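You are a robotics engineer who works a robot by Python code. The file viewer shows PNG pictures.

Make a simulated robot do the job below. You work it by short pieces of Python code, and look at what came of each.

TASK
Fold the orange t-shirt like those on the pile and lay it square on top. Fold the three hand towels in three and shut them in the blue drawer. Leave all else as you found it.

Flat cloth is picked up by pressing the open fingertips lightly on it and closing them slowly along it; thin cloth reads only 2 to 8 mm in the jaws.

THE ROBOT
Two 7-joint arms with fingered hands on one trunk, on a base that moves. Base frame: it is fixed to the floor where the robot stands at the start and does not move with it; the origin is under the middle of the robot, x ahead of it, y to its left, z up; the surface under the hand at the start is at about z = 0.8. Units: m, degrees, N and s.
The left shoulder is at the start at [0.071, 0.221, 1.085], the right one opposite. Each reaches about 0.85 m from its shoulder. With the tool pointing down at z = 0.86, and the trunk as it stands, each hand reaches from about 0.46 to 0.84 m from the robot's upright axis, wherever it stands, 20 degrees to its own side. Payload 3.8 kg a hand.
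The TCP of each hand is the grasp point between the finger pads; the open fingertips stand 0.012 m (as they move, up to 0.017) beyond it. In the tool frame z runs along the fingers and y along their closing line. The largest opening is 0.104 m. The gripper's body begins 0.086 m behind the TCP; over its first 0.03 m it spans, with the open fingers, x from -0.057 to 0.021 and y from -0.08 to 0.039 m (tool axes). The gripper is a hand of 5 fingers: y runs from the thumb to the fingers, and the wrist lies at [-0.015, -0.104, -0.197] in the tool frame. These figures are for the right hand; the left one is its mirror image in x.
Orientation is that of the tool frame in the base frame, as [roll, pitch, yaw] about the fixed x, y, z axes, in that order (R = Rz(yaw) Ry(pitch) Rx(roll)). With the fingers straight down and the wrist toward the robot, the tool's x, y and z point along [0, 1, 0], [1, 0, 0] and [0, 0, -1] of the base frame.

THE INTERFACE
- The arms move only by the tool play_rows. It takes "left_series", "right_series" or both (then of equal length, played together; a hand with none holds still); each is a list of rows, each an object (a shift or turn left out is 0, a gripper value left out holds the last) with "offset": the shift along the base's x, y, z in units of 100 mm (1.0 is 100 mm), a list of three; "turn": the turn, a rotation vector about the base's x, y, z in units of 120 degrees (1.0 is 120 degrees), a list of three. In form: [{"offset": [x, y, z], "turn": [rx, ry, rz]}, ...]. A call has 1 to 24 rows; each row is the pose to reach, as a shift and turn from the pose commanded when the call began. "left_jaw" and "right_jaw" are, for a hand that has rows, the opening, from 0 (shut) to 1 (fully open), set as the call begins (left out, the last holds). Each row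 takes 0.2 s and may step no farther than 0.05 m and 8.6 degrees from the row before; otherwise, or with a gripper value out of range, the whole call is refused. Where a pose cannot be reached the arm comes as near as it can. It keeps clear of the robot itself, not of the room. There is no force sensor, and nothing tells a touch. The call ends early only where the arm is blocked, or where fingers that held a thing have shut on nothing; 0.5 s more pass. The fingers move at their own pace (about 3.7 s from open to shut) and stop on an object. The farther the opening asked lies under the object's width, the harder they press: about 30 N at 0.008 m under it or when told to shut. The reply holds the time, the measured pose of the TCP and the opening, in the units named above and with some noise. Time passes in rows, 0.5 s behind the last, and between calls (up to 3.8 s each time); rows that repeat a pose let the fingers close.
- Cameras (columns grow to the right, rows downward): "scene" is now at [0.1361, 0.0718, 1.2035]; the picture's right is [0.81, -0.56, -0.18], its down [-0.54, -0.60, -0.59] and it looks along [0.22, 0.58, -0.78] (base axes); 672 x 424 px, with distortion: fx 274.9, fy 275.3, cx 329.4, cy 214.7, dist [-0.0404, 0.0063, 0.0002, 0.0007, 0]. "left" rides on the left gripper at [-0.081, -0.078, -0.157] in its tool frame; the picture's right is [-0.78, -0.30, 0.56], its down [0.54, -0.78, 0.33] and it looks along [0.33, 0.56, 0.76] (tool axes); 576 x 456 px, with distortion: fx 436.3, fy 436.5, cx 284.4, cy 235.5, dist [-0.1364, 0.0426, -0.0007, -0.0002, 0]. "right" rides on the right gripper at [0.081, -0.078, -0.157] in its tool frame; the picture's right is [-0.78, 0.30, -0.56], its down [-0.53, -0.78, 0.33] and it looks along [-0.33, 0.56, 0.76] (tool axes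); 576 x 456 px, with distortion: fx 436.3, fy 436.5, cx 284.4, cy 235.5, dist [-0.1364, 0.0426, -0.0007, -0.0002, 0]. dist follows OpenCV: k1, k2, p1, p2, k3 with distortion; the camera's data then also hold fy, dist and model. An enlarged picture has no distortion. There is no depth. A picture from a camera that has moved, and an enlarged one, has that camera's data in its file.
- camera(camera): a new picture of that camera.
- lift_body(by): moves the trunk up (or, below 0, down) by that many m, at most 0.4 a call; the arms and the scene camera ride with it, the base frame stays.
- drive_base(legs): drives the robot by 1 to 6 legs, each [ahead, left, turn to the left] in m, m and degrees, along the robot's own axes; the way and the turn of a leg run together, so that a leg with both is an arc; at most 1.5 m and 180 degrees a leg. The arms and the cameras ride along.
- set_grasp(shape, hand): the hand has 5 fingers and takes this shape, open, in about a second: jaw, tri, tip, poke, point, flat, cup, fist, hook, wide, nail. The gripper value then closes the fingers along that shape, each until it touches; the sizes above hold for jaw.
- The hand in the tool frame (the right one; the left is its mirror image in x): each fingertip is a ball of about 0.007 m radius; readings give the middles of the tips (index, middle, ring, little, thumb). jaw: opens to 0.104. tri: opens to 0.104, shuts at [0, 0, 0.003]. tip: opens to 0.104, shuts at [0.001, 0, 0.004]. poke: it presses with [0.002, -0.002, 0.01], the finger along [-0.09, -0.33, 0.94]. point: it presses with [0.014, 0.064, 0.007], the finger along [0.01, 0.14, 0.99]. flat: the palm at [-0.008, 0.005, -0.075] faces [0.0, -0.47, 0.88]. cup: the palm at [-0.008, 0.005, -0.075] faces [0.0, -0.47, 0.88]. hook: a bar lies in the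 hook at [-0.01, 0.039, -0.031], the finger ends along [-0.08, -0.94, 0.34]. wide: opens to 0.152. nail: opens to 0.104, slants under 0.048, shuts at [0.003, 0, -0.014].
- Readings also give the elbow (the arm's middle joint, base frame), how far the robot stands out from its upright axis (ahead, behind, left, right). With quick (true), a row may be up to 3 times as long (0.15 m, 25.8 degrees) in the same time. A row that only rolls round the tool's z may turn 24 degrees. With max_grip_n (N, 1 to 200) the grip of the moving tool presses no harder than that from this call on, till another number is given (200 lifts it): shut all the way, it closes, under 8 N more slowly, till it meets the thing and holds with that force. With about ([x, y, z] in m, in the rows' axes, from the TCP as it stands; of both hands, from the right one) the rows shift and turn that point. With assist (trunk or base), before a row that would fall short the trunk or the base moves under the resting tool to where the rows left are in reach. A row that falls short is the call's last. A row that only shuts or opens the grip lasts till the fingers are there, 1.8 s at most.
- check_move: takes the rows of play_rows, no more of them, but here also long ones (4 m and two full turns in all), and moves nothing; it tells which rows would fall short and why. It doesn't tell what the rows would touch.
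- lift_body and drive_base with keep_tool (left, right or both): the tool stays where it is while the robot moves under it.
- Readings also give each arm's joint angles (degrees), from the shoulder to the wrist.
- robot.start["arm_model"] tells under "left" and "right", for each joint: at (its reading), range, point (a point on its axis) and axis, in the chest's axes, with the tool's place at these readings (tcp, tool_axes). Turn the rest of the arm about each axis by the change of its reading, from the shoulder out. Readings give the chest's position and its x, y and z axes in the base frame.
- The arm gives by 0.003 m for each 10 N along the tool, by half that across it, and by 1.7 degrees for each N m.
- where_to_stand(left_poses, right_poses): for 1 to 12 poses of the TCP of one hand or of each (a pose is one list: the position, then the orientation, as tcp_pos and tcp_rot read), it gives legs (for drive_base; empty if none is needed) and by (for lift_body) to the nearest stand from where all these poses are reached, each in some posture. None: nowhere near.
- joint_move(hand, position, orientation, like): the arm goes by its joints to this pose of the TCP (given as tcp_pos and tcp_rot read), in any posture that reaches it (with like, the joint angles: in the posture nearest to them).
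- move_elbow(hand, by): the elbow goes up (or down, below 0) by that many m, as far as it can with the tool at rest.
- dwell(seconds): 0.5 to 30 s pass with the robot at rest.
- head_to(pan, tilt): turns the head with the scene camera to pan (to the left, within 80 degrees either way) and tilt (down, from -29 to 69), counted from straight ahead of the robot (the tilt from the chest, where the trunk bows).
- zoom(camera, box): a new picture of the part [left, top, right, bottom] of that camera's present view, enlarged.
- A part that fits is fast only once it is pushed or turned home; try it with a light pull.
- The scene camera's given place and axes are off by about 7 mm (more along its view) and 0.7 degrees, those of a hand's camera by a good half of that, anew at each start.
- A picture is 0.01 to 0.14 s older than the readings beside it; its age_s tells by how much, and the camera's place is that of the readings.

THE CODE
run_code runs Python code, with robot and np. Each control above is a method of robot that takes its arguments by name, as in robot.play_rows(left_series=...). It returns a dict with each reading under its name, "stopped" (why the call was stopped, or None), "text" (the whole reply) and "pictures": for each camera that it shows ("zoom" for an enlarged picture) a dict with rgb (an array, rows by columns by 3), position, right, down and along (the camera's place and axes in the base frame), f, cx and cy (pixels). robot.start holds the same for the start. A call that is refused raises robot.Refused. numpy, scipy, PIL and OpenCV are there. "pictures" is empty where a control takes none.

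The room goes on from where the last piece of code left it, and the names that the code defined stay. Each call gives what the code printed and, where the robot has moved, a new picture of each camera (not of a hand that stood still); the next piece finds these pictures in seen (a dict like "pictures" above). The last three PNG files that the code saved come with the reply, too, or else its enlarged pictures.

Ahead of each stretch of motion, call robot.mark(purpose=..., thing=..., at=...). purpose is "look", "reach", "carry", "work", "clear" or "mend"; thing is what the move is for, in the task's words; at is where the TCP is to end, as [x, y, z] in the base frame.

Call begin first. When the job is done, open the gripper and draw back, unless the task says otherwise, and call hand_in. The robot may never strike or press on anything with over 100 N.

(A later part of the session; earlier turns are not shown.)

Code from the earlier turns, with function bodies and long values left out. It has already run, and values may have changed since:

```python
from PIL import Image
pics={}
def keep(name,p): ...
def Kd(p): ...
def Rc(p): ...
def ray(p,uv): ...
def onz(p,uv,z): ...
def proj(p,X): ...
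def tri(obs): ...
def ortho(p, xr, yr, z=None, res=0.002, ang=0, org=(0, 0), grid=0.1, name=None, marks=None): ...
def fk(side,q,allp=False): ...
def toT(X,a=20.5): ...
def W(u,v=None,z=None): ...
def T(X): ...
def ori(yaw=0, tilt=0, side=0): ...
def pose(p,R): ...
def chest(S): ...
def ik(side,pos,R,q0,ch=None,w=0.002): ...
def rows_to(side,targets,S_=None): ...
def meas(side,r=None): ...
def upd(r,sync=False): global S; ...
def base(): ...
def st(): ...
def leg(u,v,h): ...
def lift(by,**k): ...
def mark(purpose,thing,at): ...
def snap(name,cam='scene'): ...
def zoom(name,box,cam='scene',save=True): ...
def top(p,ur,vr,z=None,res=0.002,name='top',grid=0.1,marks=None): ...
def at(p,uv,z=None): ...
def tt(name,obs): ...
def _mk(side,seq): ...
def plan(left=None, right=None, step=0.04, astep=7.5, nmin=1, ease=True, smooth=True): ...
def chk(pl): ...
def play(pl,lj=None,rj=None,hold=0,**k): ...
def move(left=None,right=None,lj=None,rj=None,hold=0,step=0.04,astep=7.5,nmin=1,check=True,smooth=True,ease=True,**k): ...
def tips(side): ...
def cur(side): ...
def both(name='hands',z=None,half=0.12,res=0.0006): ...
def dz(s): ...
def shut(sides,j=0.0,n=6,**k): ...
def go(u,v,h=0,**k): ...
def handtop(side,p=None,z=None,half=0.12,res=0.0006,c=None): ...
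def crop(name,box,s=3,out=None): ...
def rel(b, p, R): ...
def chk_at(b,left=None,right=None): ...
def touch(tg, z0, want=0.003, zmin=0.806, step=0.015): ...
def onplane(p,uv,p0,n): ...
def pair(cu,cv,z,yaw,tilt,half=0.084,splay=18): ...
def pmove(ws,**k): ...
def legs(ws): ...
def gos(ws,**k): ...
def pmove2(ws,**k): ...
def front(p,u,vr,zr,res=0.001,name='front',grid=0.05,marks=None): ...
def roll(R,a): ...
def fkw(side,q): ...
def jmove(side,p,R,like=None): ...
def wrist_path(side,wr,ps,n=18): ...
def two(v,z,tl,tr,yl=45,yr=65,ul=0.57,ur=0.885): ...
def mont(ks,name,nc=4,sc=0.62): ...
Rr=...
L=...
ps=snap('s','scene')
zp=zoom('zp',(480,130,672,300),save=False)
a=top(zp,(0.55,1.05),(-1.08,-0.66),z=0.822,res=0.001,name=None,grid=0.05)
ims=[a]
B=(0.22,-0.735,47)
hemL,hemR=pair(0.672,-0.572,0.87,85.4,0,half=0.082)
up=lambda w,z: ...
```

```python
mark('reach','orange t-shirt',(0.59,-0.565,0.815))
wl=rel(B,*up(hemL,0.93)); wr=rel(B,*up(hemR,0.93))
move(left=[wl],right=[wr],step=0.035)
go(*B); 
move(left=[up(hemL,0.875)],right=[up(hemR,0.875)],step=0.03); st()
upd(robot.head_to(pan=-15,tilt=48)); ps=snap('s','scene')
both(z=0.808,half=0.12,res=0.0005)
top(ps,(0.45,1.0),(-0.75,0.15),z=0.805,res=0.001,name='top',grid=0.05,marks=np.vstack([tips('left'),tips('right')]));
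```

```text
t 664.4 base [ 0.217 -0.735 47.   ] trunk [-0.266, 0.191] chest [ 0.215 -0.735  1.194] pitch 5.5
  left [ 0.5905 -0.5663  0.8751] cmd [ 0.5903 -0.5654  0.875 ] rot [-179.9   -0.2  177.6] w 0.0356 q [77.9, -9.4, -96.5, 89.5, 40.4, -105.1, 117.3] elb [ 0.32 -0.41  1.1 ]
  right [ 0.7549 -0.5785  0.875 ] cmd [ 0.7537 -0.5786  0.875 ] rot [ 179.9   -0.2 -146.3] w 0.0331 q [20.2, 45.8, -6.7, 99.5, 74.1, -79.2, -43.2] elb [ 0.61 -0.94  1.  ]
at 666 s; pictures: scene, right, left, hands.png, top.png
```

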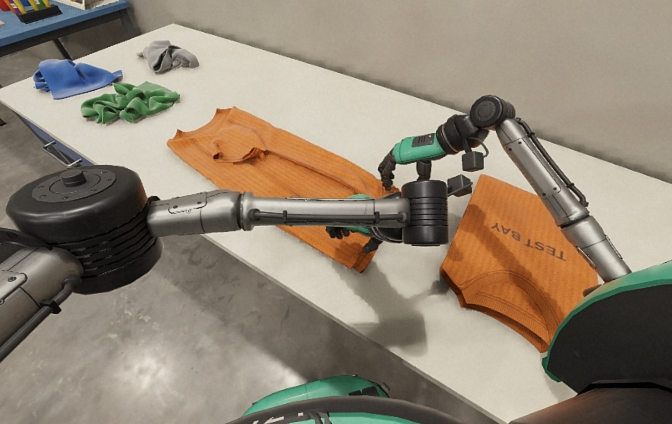

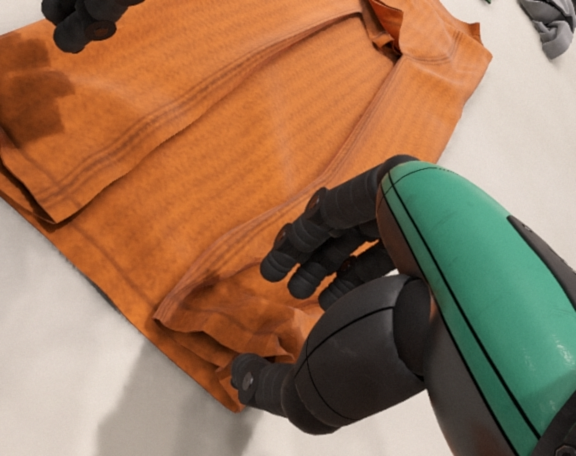

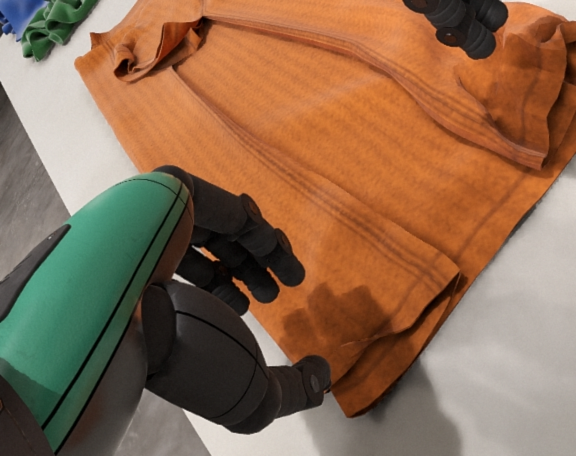

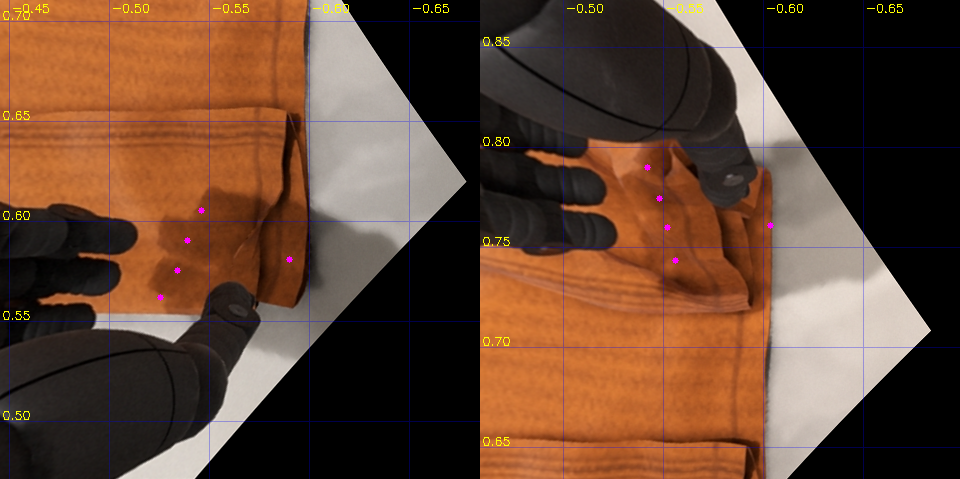

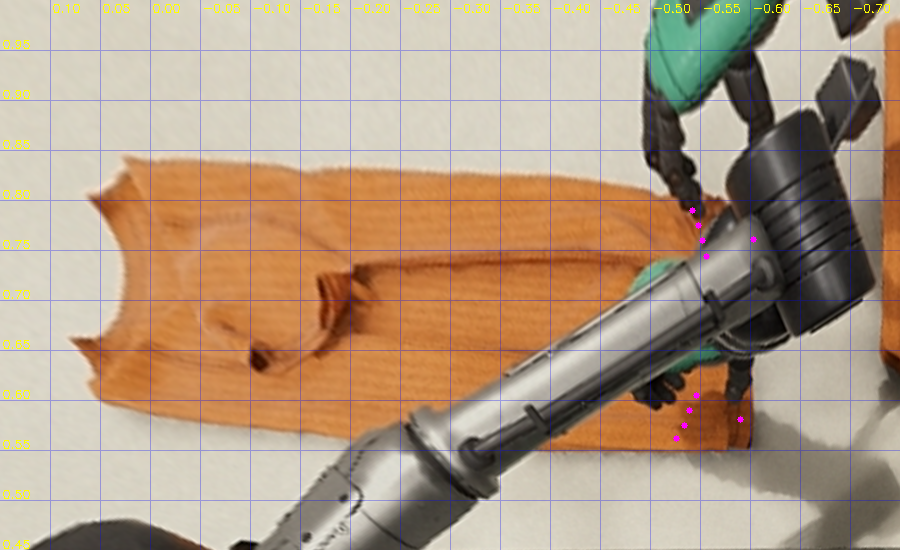

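```python
tg={'left':(0.591,-0.572),'right':(0.755,-0.579)}
move(left=[((*tg['left'],0.832),None)],right=[((*tg['right'],0.833),None)],step=0.025,ease=False)
touch(tg,{'left':0.8125,'right':0.8135},want=0.0035)
shut(['left','right'],0.0,n=7); st()
mark('work','orange t-shirt',(0.64,0.03,0.84))
pmove([(0.675,-0.565,0.85,85.4,-3,0.082),(0.679,-0.515,0.935,85.4,-10,0.082),(0.684,-0.45,1.0,85.4,-18,0.082)],step=0.03); st()
ps=snap('s','scene')
```

```text
{'left': (0.8125, 0.0043), 'right': (0.8135, 0.0038)}
t 671.0 base [ 0.217 -0.735 47.   ] trunk [-0.266, 0.191] chest [ 0.214 -0.735  1.194] pitch 5.5
  left [ 0.5916 -0.5723  0.8176] cmd [ 0.591  -0.572   0.8125] rot [179.8   0.  177.6] w 0.0 q [65.1, -10.2, -95.4, 83.5, 26.4, -103.3, 113.1] elb [ 0.3  -0.43  1.04]
  right [ 0.7548 -0.5788  0.8171] cmd [ 0.755  -0.579   0.8135] rot [ 179.7    0.  -146.2] w 0.0 q [17.1, 43.1, -8.5, 94.4, 72.1, -73.5, -49.1] elb [ 0.6  -0.94  0.98]
t 673.8 base [ 0.217 -0.735 47.   ] trunk [-0.266, 0.191] chest [ 0.215 -0.735  1.195] pitch 5.5
  left [ 0.6032 -0.4444  1.0001] cmd [ 0.6023 -0.4434  1.    ] rot [-163.     5.6  178.3] w 0.0 q [87.0, 9.8, -76.6, 89.8, 60.4, -99.0, 96.3] elb [ 0.26 -0.33  1.15]
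  right [ 0.7669 -0.4569  1.0009] cmd [ 0.7657 -0.4566  1.    ] rot [-162.9   -5.4 -147.3] w 0.0 q [68.1, 25.9, -30.8, 67.4, 61.5, -103.5, -32.0] elb [ 0.66 -0.75  1.09]
at 674 s; pictures: scene, right, left
```

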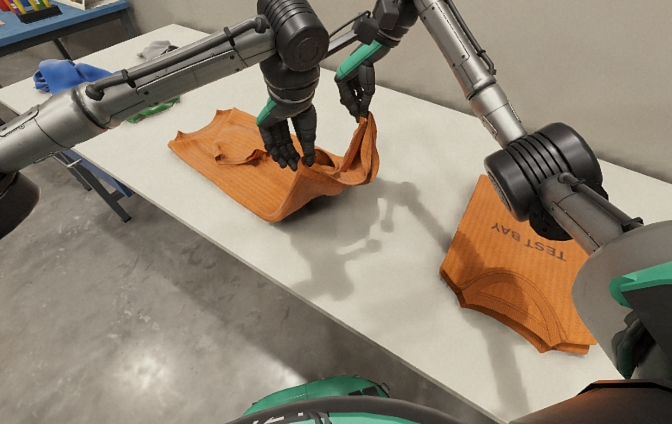

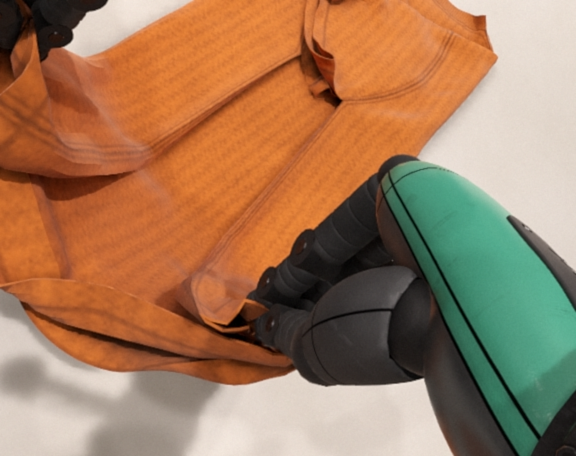

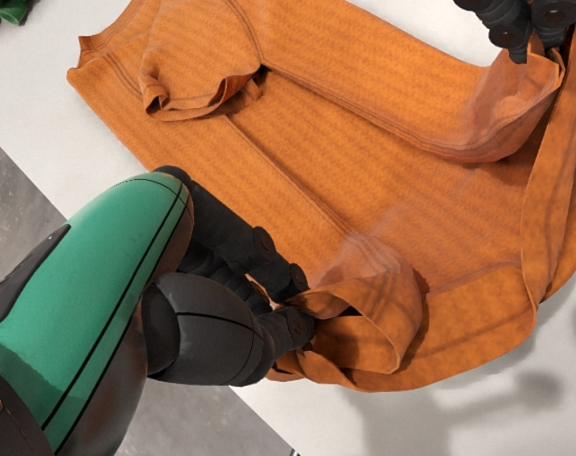

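```python
z1=zoom('z1',(240,95,410,240)); zl=zoom('zl',(230,200,480,420),'left'); zr=zoom('zr',(110,230,350,420),'right')
```

```text
at 674 s; pictures: z1.png, zl.png, zr.png
```

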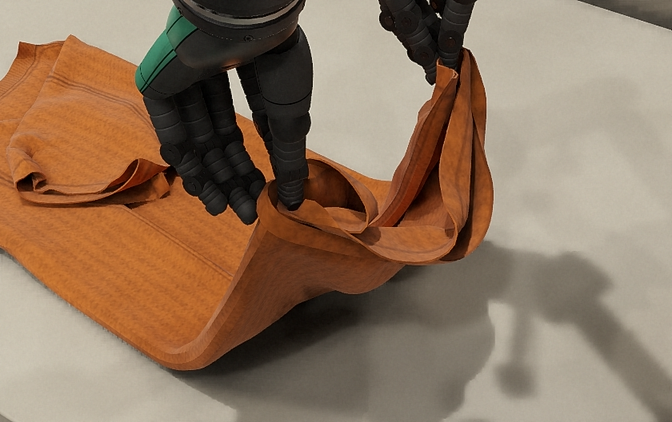

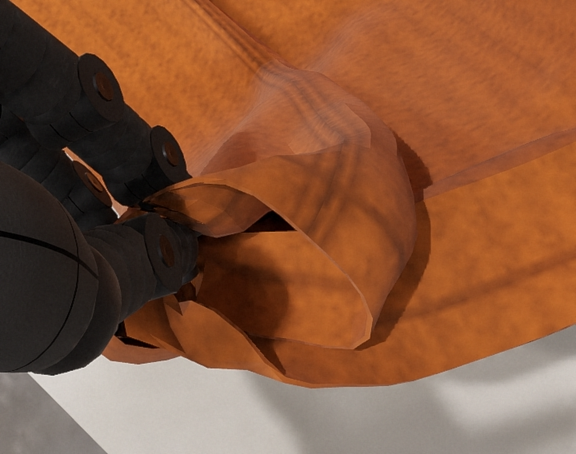

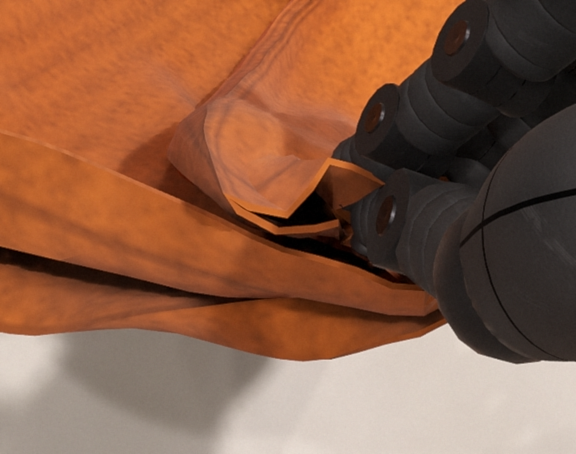

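```python
go(0.22,-0.42,47); st()
ws=[(0.716,-0.085,0.945,84,-26,0.09),(0.722,-0.045,0.875,84,-32,0.093)]
L,Rr=zip(*[pair(*w) for w in ws]); c=chk(plan(list(L),list(Rr),step=0.03)); print(c[:400])
ps=snap('s','scene')
```

```text
t 677.2 base [ 0.219 -0.423 46.7  ] trunk [-0.266, 0.19] chest [ 0.218 -0.425  1.195] pitch 5.4
  left [ 0.6063 -0.1334  1.0008] cmd [ 0.6063 -0.1334  1.0008] rot [-163.1    5.6  178.3] w 0.0 q [86.9, 9.9, -76.6, 89.9, 60.4, -99.0, 96.3] elb [ 0.27 -0.02  1.15]
  right [ 0.77   -0.1463  1.001 ] cmd [ 0.77   -0.1463  1.001 ] rot [-163.    -5.4 -147.2] w 0.0 q [67.9, 26.0, -30.7, 67.7, 61.5, -103.5, -31.9] elb [ 0.66 -0.44  1.09]
right hand would fall short: row 3, 4, 5, 6 (row 3: the arm is stretched; short by 0.01 m and 1.0 degrees; the last pose is in reach with the trunk moved by -0.2 m; with assist the robot looks for a place from which the rows are in reach)
at 678 s; pictures: scene, right, left
```

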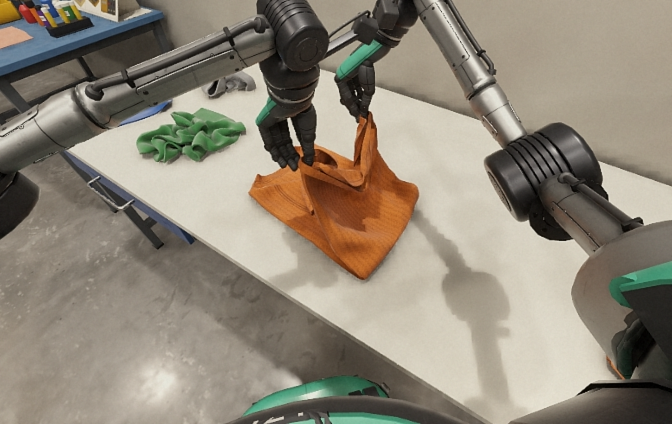

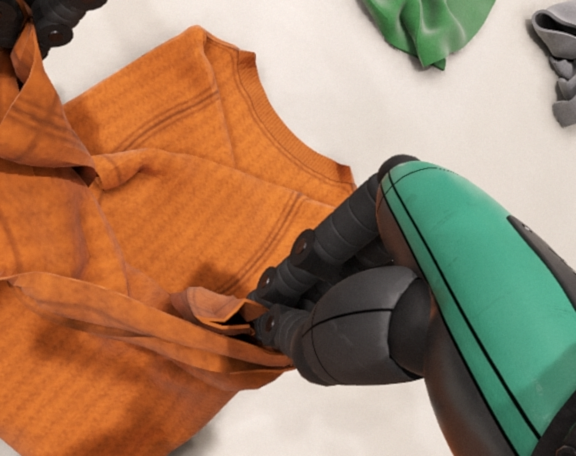

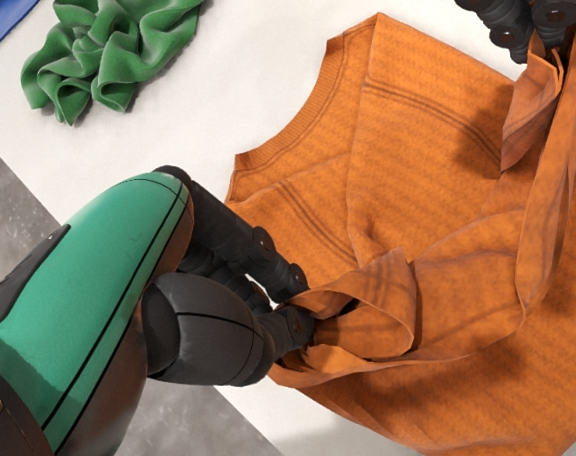

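```python
r=robot.drive_base(legs=[leg(0.215,-0.26,47)],keep_tool='both'); upd(r,True); st()
L,Rr=zip(*[pair(*w) for w in ws]); c=chk(plan(list(L),list(Rr),step=0.03)); print(c[:400])
if 'short' not in c:
    pmove(ws,step=0.025); st()
    ps=snap('s','scene'); both(z=0.808,half=0.13,res=0.0005)
    top(ps,(0.45,1.0),(-0.45,0.2),z=0.808,res=0.0008,name='top',grid=0.05,marks=np.vstack([tips('left'),tips('right')]));
```

```text
t 682.2 base [ 0.213 -0.26  47.2  ] trunk [-0.267, 0.189] chest [ 0.214 -0.26   1.196] pitch 5.5
  left [ 0.6068 -0.1316  1.0005] cmd [ 0.6068 -0.1316  1.0005] rot [-163.     5.5  178. ] w 0.0 q [86.2, -10.4, -78.9, 88.5, 59.3, -106.0, 113.2] elb [0.33 0.07 1.15]
  right [ 0.7708 -0.1444  1.0002] cmd [ 0.7708 -0.1444  1.0002] rot [-162.9   -5.5 -147. ] w 0.0 q [44.5, 49.1, -13.2, 95.9, 75.1, -108.7, -31.4] elb [ 0.66 -0.42  1.06]
every row is in reach
t 684.0 base [ 0.213 -0.26  47.2  ] trunk [-0.267, 0.189] chest [ 0.213 -0.259  1.196] pitch 5.5
  left [ 0.6292 -0.0348  0.875 ] cmd [ 0.6295 -0.0353  0.875 ] rot [-149.4    9.3  179. ] w 0.0 q [79.3, 2.9, -87.3, 77.2, 66.4, -79.6, 97.0] elb [0.28 0.12 1.11]
  right [ 0.8142 -0.054   0.8751] cmd [ 0.8145 -0.0547  0.875 ] rot [-149.3   -9.3 -150.4] w 0.0 q [64.6, 29.6, -40.5, 52.0, 60.2, -98.1, -42.0] elb [ 0.66 -0.29  1.08]
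at 685 s; pictures: scene, right, left, hands.png, top.png
```

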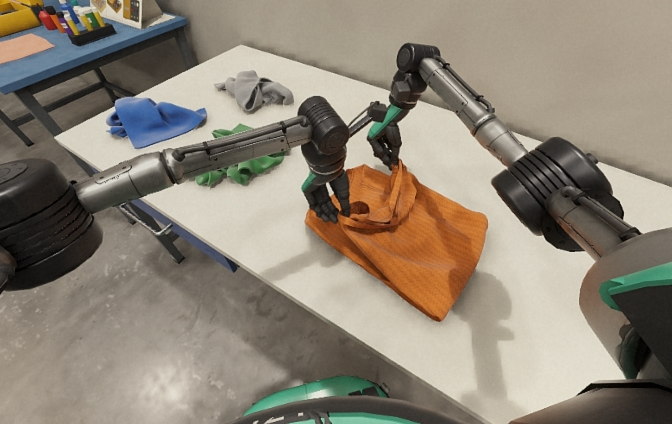

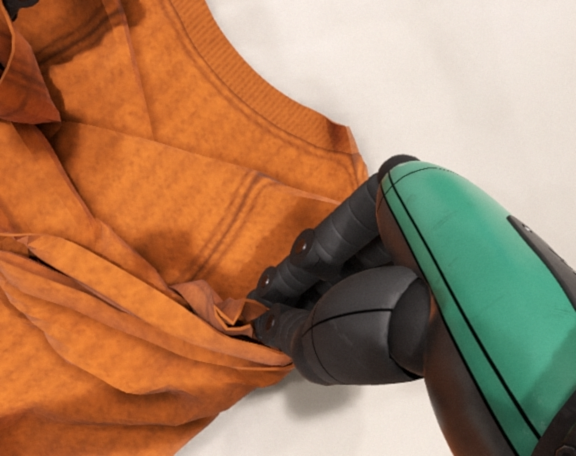

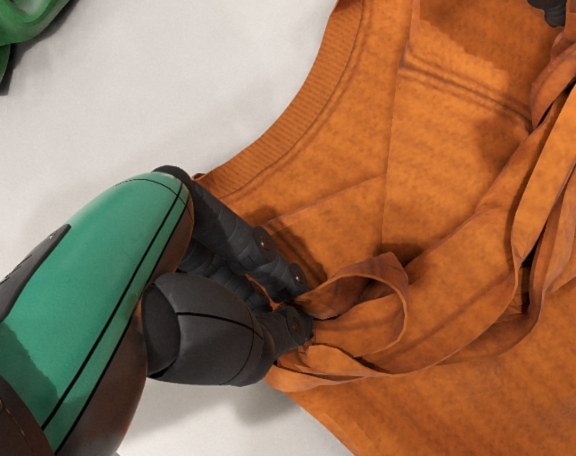

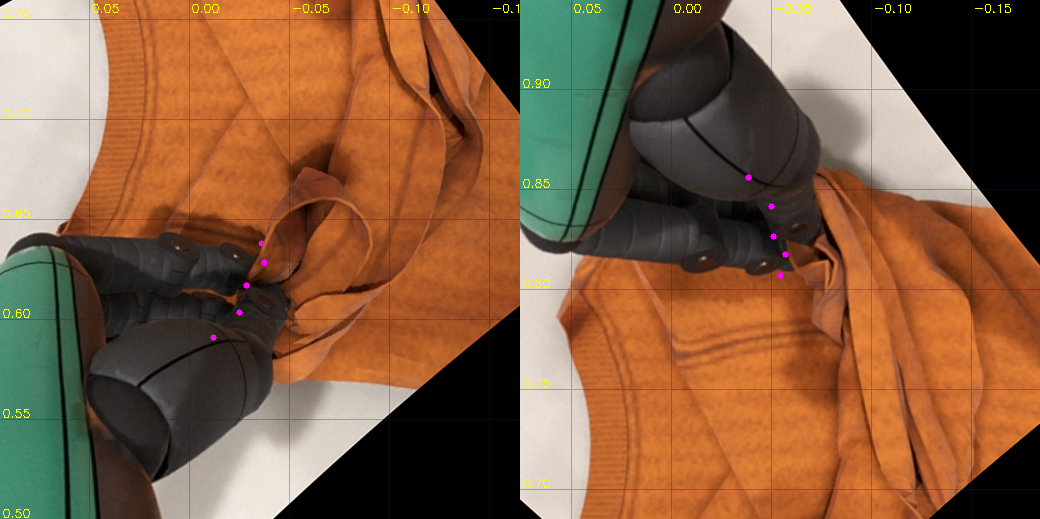

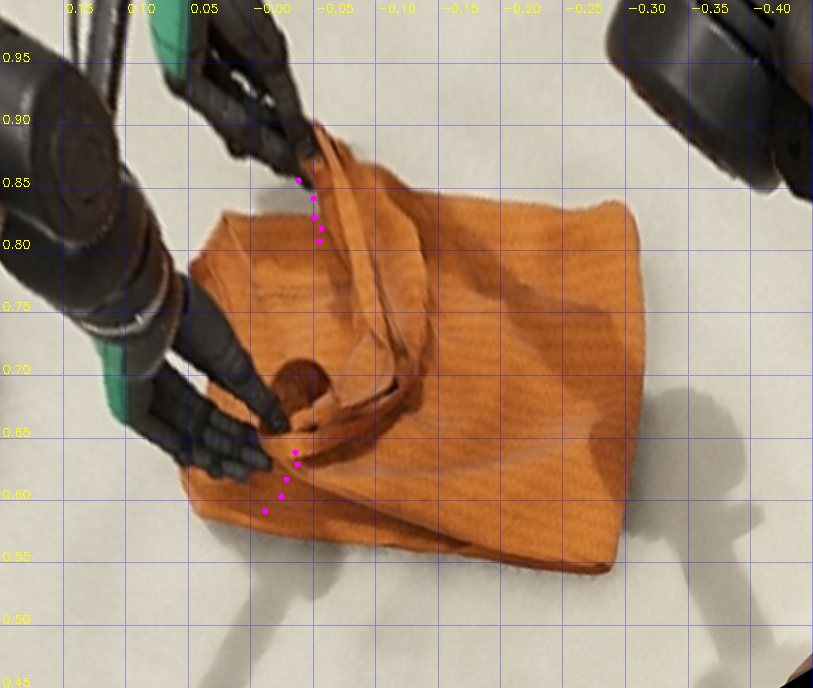

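```python
ws=[(0.716,-0.02,0.868,85,-38,0.105),(0.712,-0.003,0.85,86,-42,0.11)]
L,Rr=zip(*[pair(*w) for w in ws]); c=chk(plan(list(L),list(Rr),step=0.02)); print(c[:400])
if 'short' in c:
    ws=[(0.716,-0.02,0.868,85,-30,0.105),(0.712,-0.003,0.85,86,-30,0.11)]
pmove(ws,step=0.015); st()
ps=snap('s','scene'); both(z=0.81,half=0.13,res=0.0005)
z1=zoom('z1',(280,130,500,330))
```

```text
right hand would fall short: row 2, 3 (row 2: the arm is stretched; short by 0.004 m and 1.0 degrees; the last pose is in reach with the trunk moved by -0.05 m; with assist the robot looks for a place from which the rows are in reach)
t 685.9 base [ 0.213 -0.26  47.2  ] trunk [-0.267, 0.189] chest [ 0.213 -0.26   1.196] pitch 5.5
  left [0.6021 0.0051 0.8503] cmd [0.6023 0.0047 0.85  ] rot [-151.1    8.8 -179.5] w 0.0 q [78.2, 10.2, -89.6, 82.4, 64.3, -77.4, 97.8] elb [0.25 0.14 1.11]
  right [ 0.822  -0.0106  0.8502] cmd [ 0.8217 -0.0107  0.85  ] rot [-151.4   -8.8 -148. ] w 0.0 q [72.9, 18.0, -42.7, 28.1, 57.4, -89.6, -52.4] elb [ 0.64 -0.23  1.1 ]
at 688 s; pictures: scene, right, left, hands.png, z1.png
```

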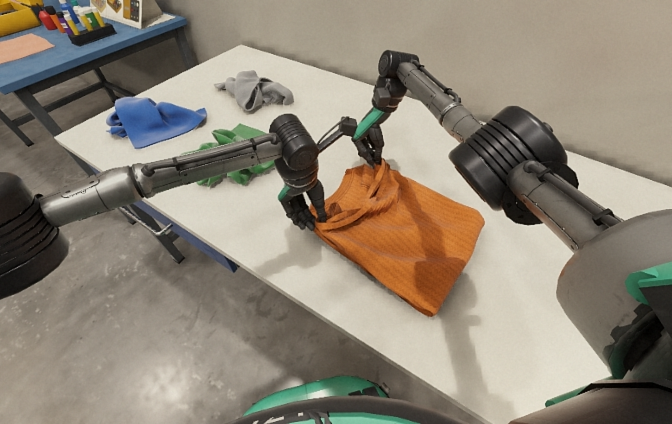

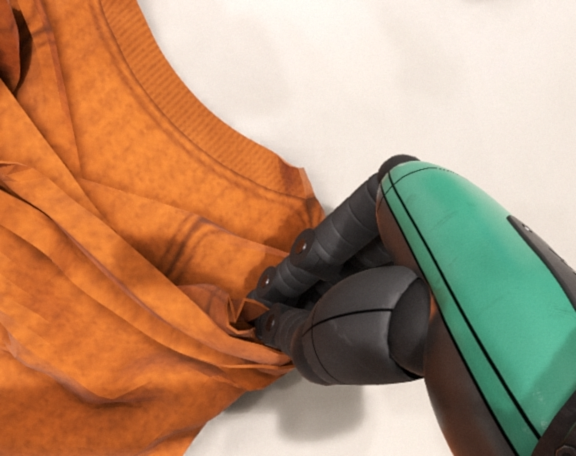

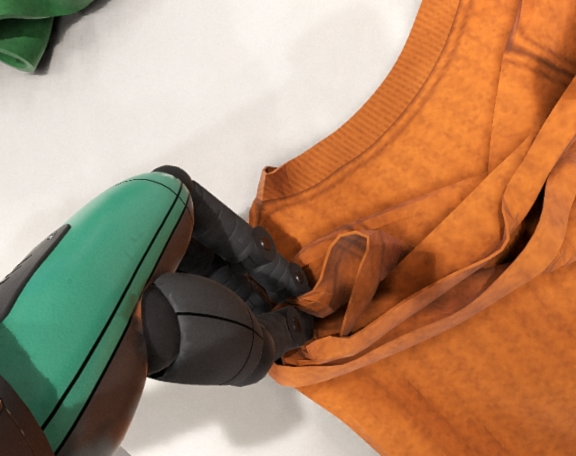

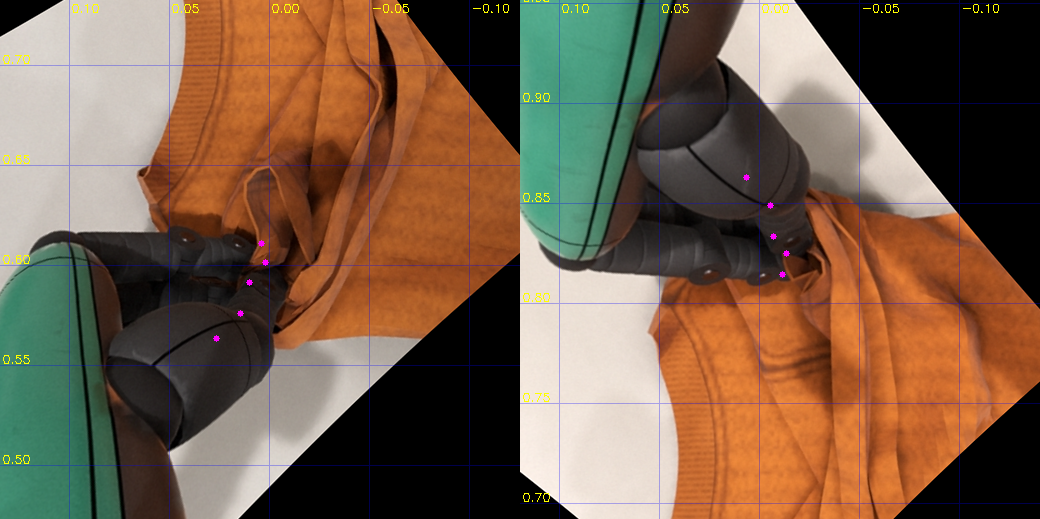

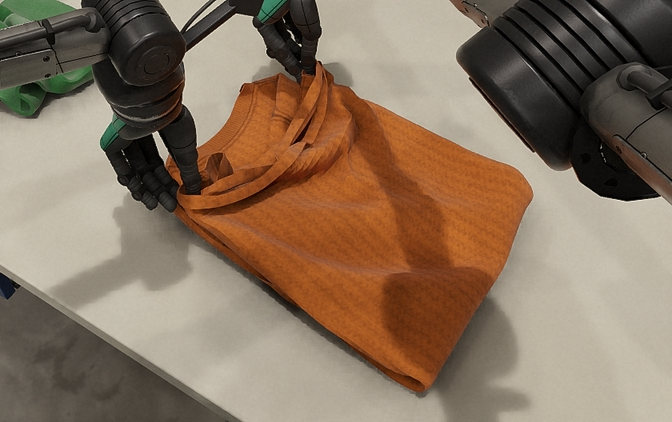

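```python
pmove([(0.712,-0.001,0.84,86,-27,0.108)],step=0.012)
mark('clear','orange t-shirt',(0.61,0.02,0.91))
shut(['left','right'],0.2,n=4)
pmove([(0.712,0.012,0.86,86,-20,0.106),(0.712,0.012,0.915,86,-8,0.10)],step=0.025,lj=0.3,rj=0.3); st()
ps=snap('s','scene'); both(z=0.812,half=0.13,res=0.0005)
z1=zoom('z1',(280,130,500,330))
top(z1,(0.5,0.92),(-0.35,0.12),z=0.812,res=0.0006,name='top',grid=0.05);
```

```text
t 697.9 base [ 0.213 -0.26  47.2  ] trunk [-0.267, 0.189] chest [ 0.214 -0.26   1.196] pitch 5.5
  left [0.6118 0.0189 0.9151] cmd [0.6122 0.019  0.915 ] rot [-172.3    2.5  178.5] w 0.0299 q [88.7, 4.2, -94.2, 87.6, 54.6, -90.8, 106.7] elb [0.28 0.13 1.16]
  right [0.8112 0.0051 0.9149] cmd [0.8118 0.005  0.915 ] rot [-172.6   -2.3 -145.7] w 0.031 q [57.7, 32.8, -29.5, 65.6, 67.5, -86.2, -44.8] elb [ 0.66 -0.32  1.06]
at 698 s; pictures: scene, right, left, hands.png, z1.png, top.png
```

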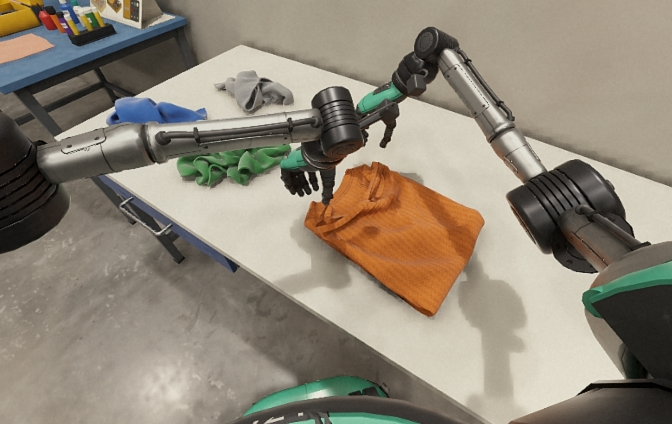

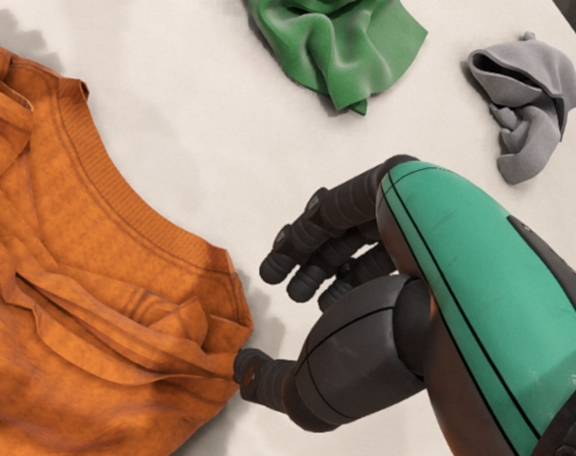

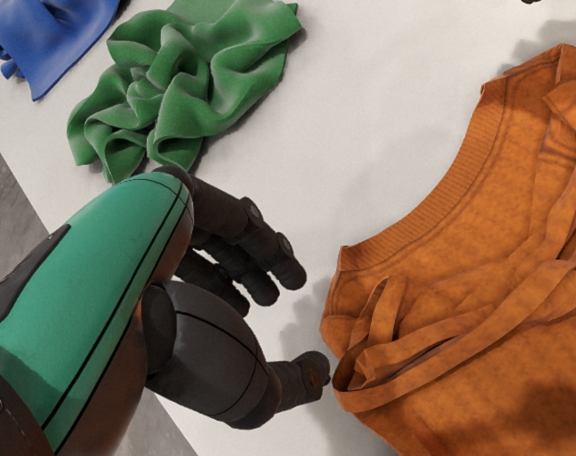

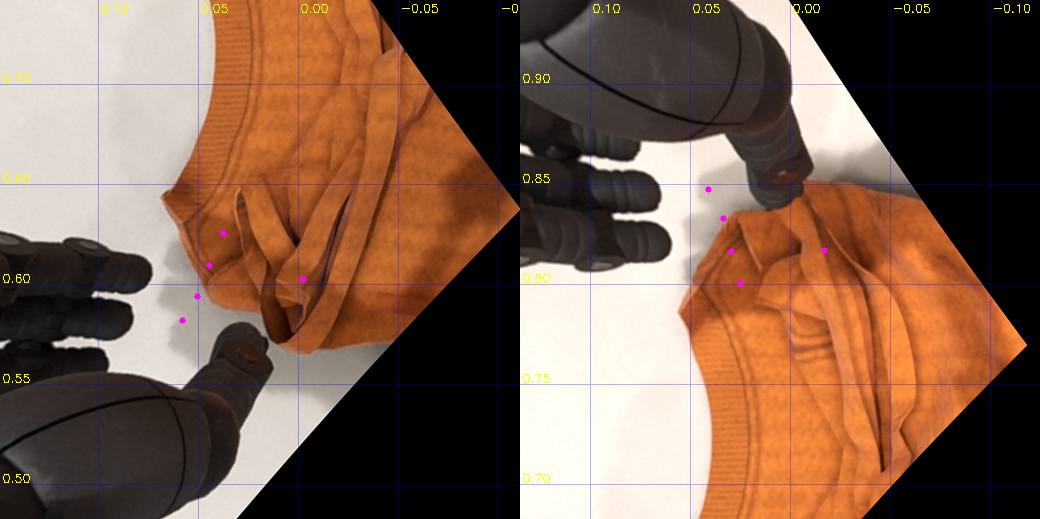

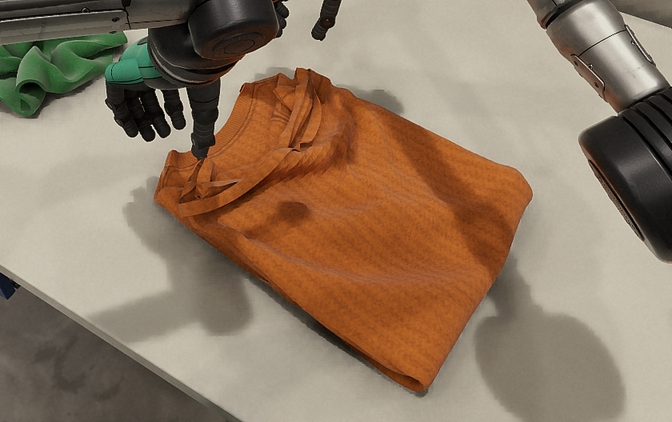

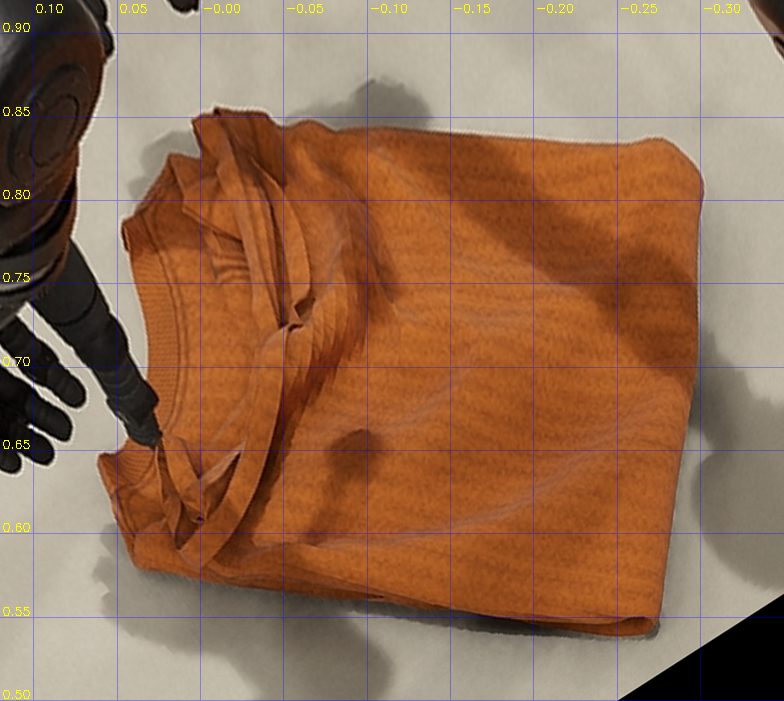

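```python
za=zoom('za',(300,150,420,240))
zl=zoom('zl',(310,180,576,430),'left'); zr=zoom('zr',(0,200,270,440),'right')
```

```text
at 698 s; pictures: za.png, zl.png, zr.png
```

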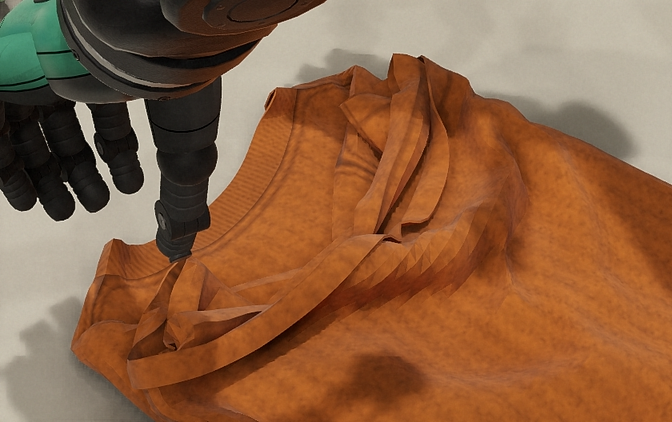

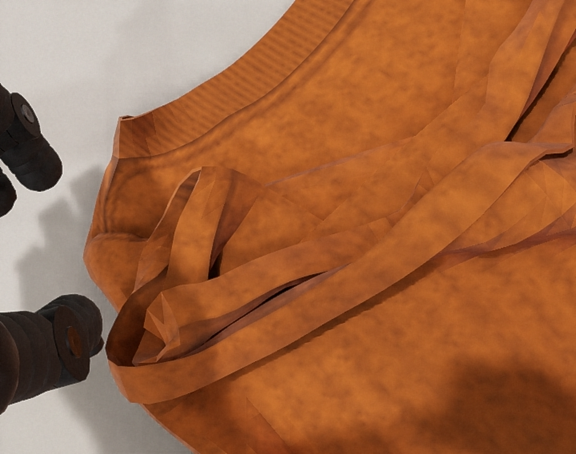

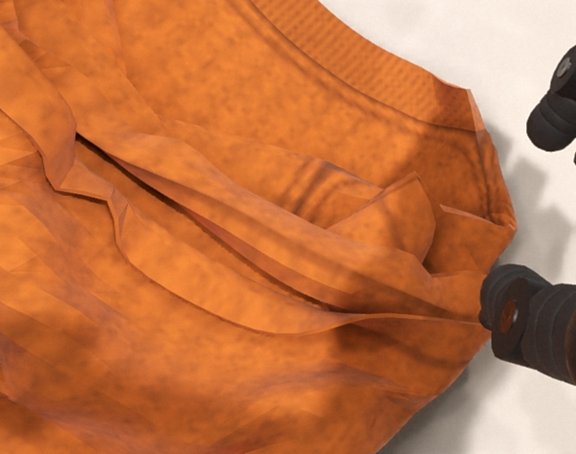

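```python
tt('kink L-R',[('zl',(545,157)),('zr',(55,189))])
tt('kink all',[('zl',(545,157)),('zr',(55,189)),('za',(385,240))])
tt('collar near',[('zl',(122,118)),('za',(107,241))])
tt('collar far',[('zr',(469,91)),('za',(275,90))])
tt('flap near top',[('zl',(200,168)),('za',(185,258))])
tt('near band end',[('zl',(130,402)),('za',(135,390))])
tt('far flap tip',[('zr',(417,174)),('za',(342,105))])
tt('corner far',[('zr',(515,228)),('za',(357,67))])
tt('corner near',[('zl',(85,255)),('za',(72,347))])
```

```text
kink L-R [ 0.7158 -0.0572  0.8197] [0.0035, 0.0035]
kink all [ 0.7157 -0.057   0.8198] [0.0033, 0.0037, 0.0004]
collar near [0.6444 0.0646 0.8122] [0.0024, 0.0024]
collar far [0.7862 0.051  0.8121] [0.0045, 0.0045]
flap near top [0.6491 0.0222 0.823 ] [0.0031, 0.0031]
near band end [ 0.57   -0.0068  0.827 ] [0.0019, 0.0019]
far flap tip [0.7924 0.0124 0.8154] [0.004, 0.004]
corner far [0.8379 0.0265 0.8022] [0.0053, 0.0053]
corner near [0.5895 0.0469 0.7977] [0.0015, 0.0015]
at 698 s; pictures: none, as the robot has not moved
```

```python
mark('reach','orange t-shirt',(0.62,0.012,0.817))
PL=np.array([0.620,0.0115]); PR=np.array([0.795,0.0005])
OL=pair(0,0,0,86,-11)[0][1]; OR=pair(0,0,0,86,-11)[1][1]
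move(left=[((*PL,0.875),OL),((*PL,0.838),OL)],right=[((*PR,0.875),OR),((*PR,0.839),OR)],lj=0.58,rj=0.58,step=0.018); st()
print(tips('left').round(4)); print(tips('right').round(4))
both(z=0.81,half=0.09,res=0.0003)
```

```text
t 699.4 base [ 0.213 -0.26  47.2  ] trunk [-0.267, 0.189] chest [ 0.214 -0.259  1.195] pitch 5.5
  left [0.6199 0.0121 0.8376] cmd [0.62   0.0115 0.838 ] rot [-169.6    3.5  178.7] w 0.0587 q [81.8, 1.6, -98.6, 80.2, 50.9, -82.5, 107.3] elb [0.29 0.11 1.12]
  right [0.7942 0.0004 0.8388] cmd [0.795  0.0005 0.839 ] rot [-169.8   -3.2 -145.8] w 0.0594 q [52.2, 31.8, -33.0, 63.9, 66.2, -80.0, -45.9] elb [ 0.64 -0.33  1.03]
[[ 0.6391  0.0428  0.8272]
 [ 0.6233  0.049   0.8258]
 [ 0.6079  0.0575  0.8277]
 [ 0.595   0.0653  0.8416]
 [ 0.606  -0.0236  0.842 ]]
[[ 0.7795  0.0338  0.828 ]
 [ 0.7954  0.0373  0.8272]
 [ 0.8123  0.0428  0.8293]
 [ 0.8256  0.0507  0.841 ]
 [ 0.804  -0.0364  0.8428]]
at 699 s; pictures: scene, right, left, hands.png
```

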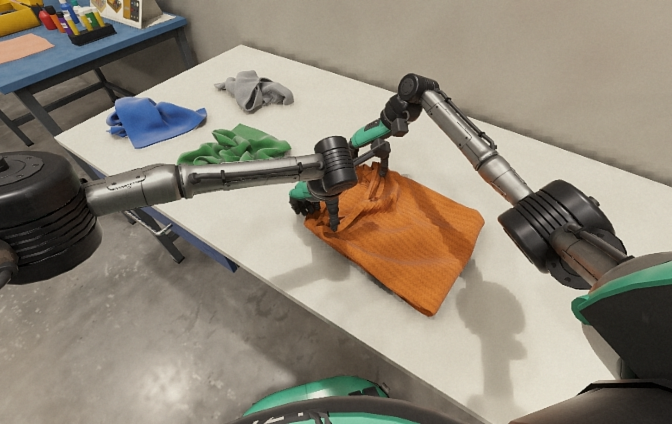

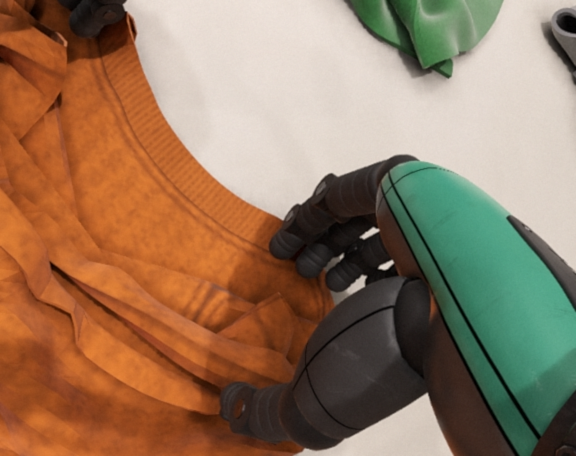

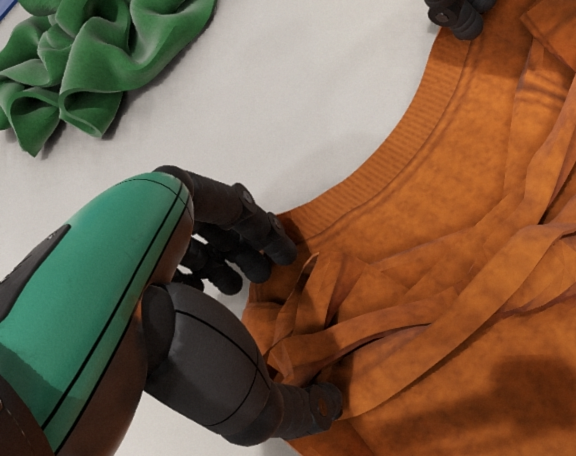

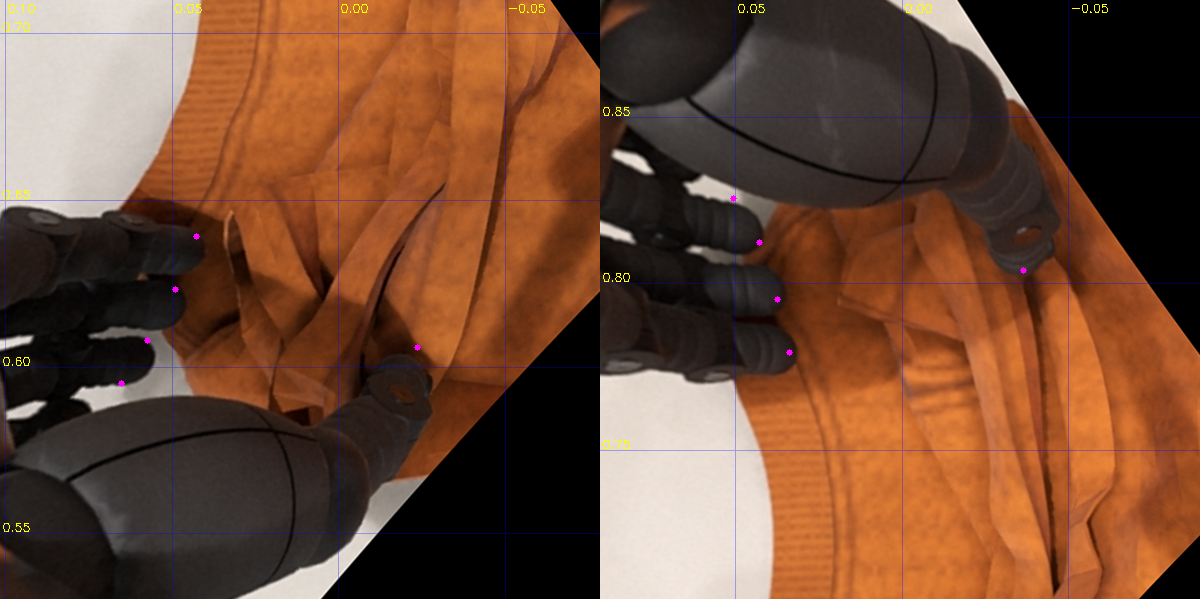

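```python
PL=np.array([0.6205,0.0135]); PR=np.array([0.7965,-0.003])
move(left=[((*PL,0.828),None)],right=[((*PR,0.83),None)],lj=0.63,rj=0.68,step=0.006)
touch({'left':PL,'right':PR},{'left':0.818,'right':0.820},want=0.0035)
zl_,zr_=cur('left')[2],cur('right')[2]
n=12
pl={'left':[(W((*PL,zl_-0.0055*min(1,(i+1)/10))),OL) for i in range(n)],'right':[(W((*PR,zr_-0.006*min(1,(i+1)/11))),OR) for i in range(n)]}
play(pl,lj=0,rj=0,hold=1); st(); print(dz('left'),dz('right'))
mark('carry','orange t-shirt',(0.65,-0.86,0.86))
move(left=[((PL[0],PL[1]-0.002,0.85),None),((PL[0],PL[1]-0.02,0.915),None)],right=[((PR[0],PR[1]-0.002,0.85),None),((PR[0],PR[1]-0.02,0.915),None)],step=0.022,check=False); st()
z1=zoom('z1',(270,110,470,300))
```

```text
{'left': (0.818, 0.0049), 'right': (0.82, 0.0026)}
t 706.7 base [ 0.213 -0.26  47.2  ] trunk [-0.267, 0.189] chest [ 0.211 -0.261  1.196] pitch 5.4
  left [0.6201 0.013  0.8187] cmd [0.6205 0.0135 0.8125] rot [-169.6    3.7  178.6] w 0.0 q [79.6, 1.0, -99.5, 77.9, 49.2, -80.3, 106.9] elb [0.29 0.11 1.11]
  right [ 0.7949 -0.0035  0.8195] cmd [ 0.7965 -0.003   0.814 ] rot [-169.4   -3.2 -145.8] w 0.0 q [51.4, 31.0, -33.4, 61.2, 65.6, -78.2, -47.9] elb [ 0.64 -0.32  1.03]
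0.006199999999999983 0.00550000000000006
t 708.5 base [ 0.213 -0.26  47.2  ] trunk [-0.267, 0.189] chest [ 0.213 -0.259  1.196] pitch 5.5
  left [ 0.6204 -0.006   0.9154] cmd [ 0.6205 -0.0065  0.915 ] rot [-169.6    3.6  178.7] w 0.0 q [87.0, 1.3, -92.2, 85.4, 55.3, -91.2, 106.9] elb [0.29 0.12 1.15]
  right [ 0.7958 -0.023   0.9149] cmd [ 0.7965 -0.023   0.915 ] rot [-169.6   -3.4 -145.8] w 0.0 q [53.9, 37.1, -29.5, 73.6, 68.9, -89.1, -40.5] elb [ 0.66 -0.35  1.05]
at 709 s; pictures: scene, right, left, z1.png
```

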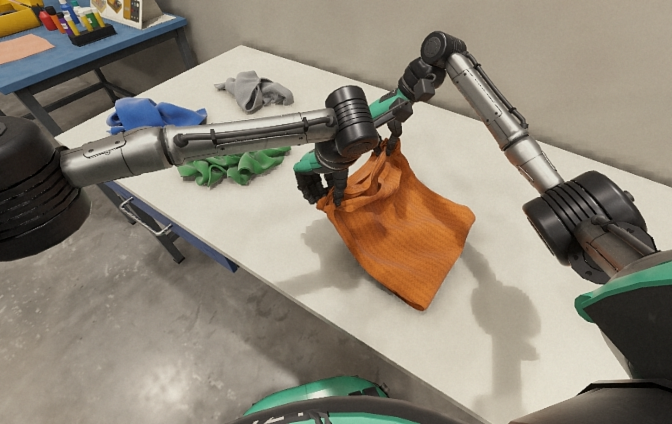

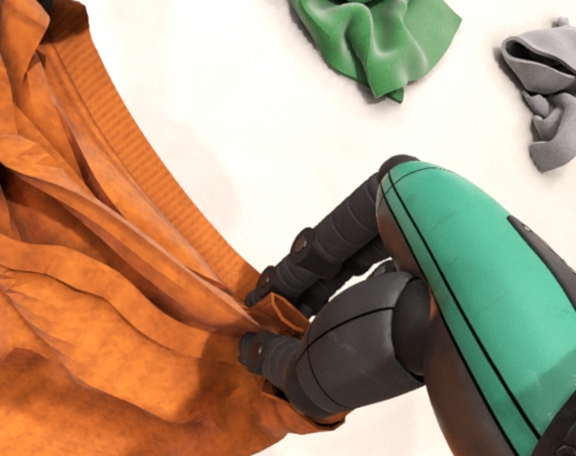

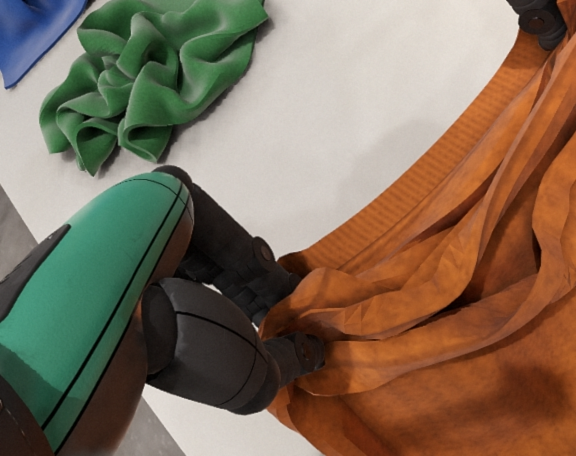

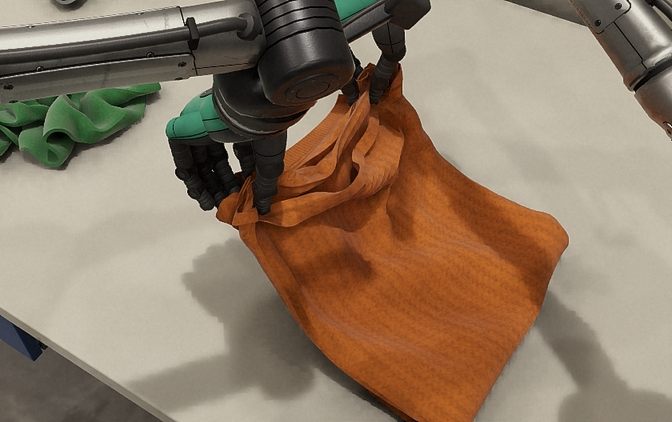

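```python
H=0.5*np.linalg.norm(cur('left')-cur('right')); print(H)
ws=[(0.70,-0.04,1.03,84,-5,H),(0.675,-0.01,1.14,74,5,H),(0.645,0.05,1.20,57,15,H)]
L,Rr=zip(*[pair(*w) for w in ws]); c=chk(plan(list(L),list(Rr),step=0.03,astep=6)); print(c[:400])
if 'short' not in c:
    pmove(ws,step=0.03,astep=6); st()
    upd(robot.head_to(pan=-5,tilt=35))
    ps=snap('s','scene')
```

```text
0.08838587273993494
every row is in reach
t 713.4 base [ 0.213 -0.26  47.2  ] trunk [-0.267, 0.189] chest [ 0.214 -0.26   1.196] pitch 5.4
  left [0.5708 0.0983 1.2003] cmd [0.5709 0.0981 1.2   ] rot [165.9  -4.6 149.8] w 0.0 q [116.8, 25.2, -82.5, 105.7, 63.3, -88.6, 69.9] elb [0.18 0.17 1.3 ]
  right [0.7182 0.0012 1.2   ] cmd [0.7191 0.0019 1.2   ] rot [ 165.7    4.4 -175.3] w 0.0 q [67.4, 41.7, -21.4, 110.4, 60.4, -93.7, 11.4] elb [ 0.68 -0.35  1.11]
at 715 s; pictures: scene, right, left
```

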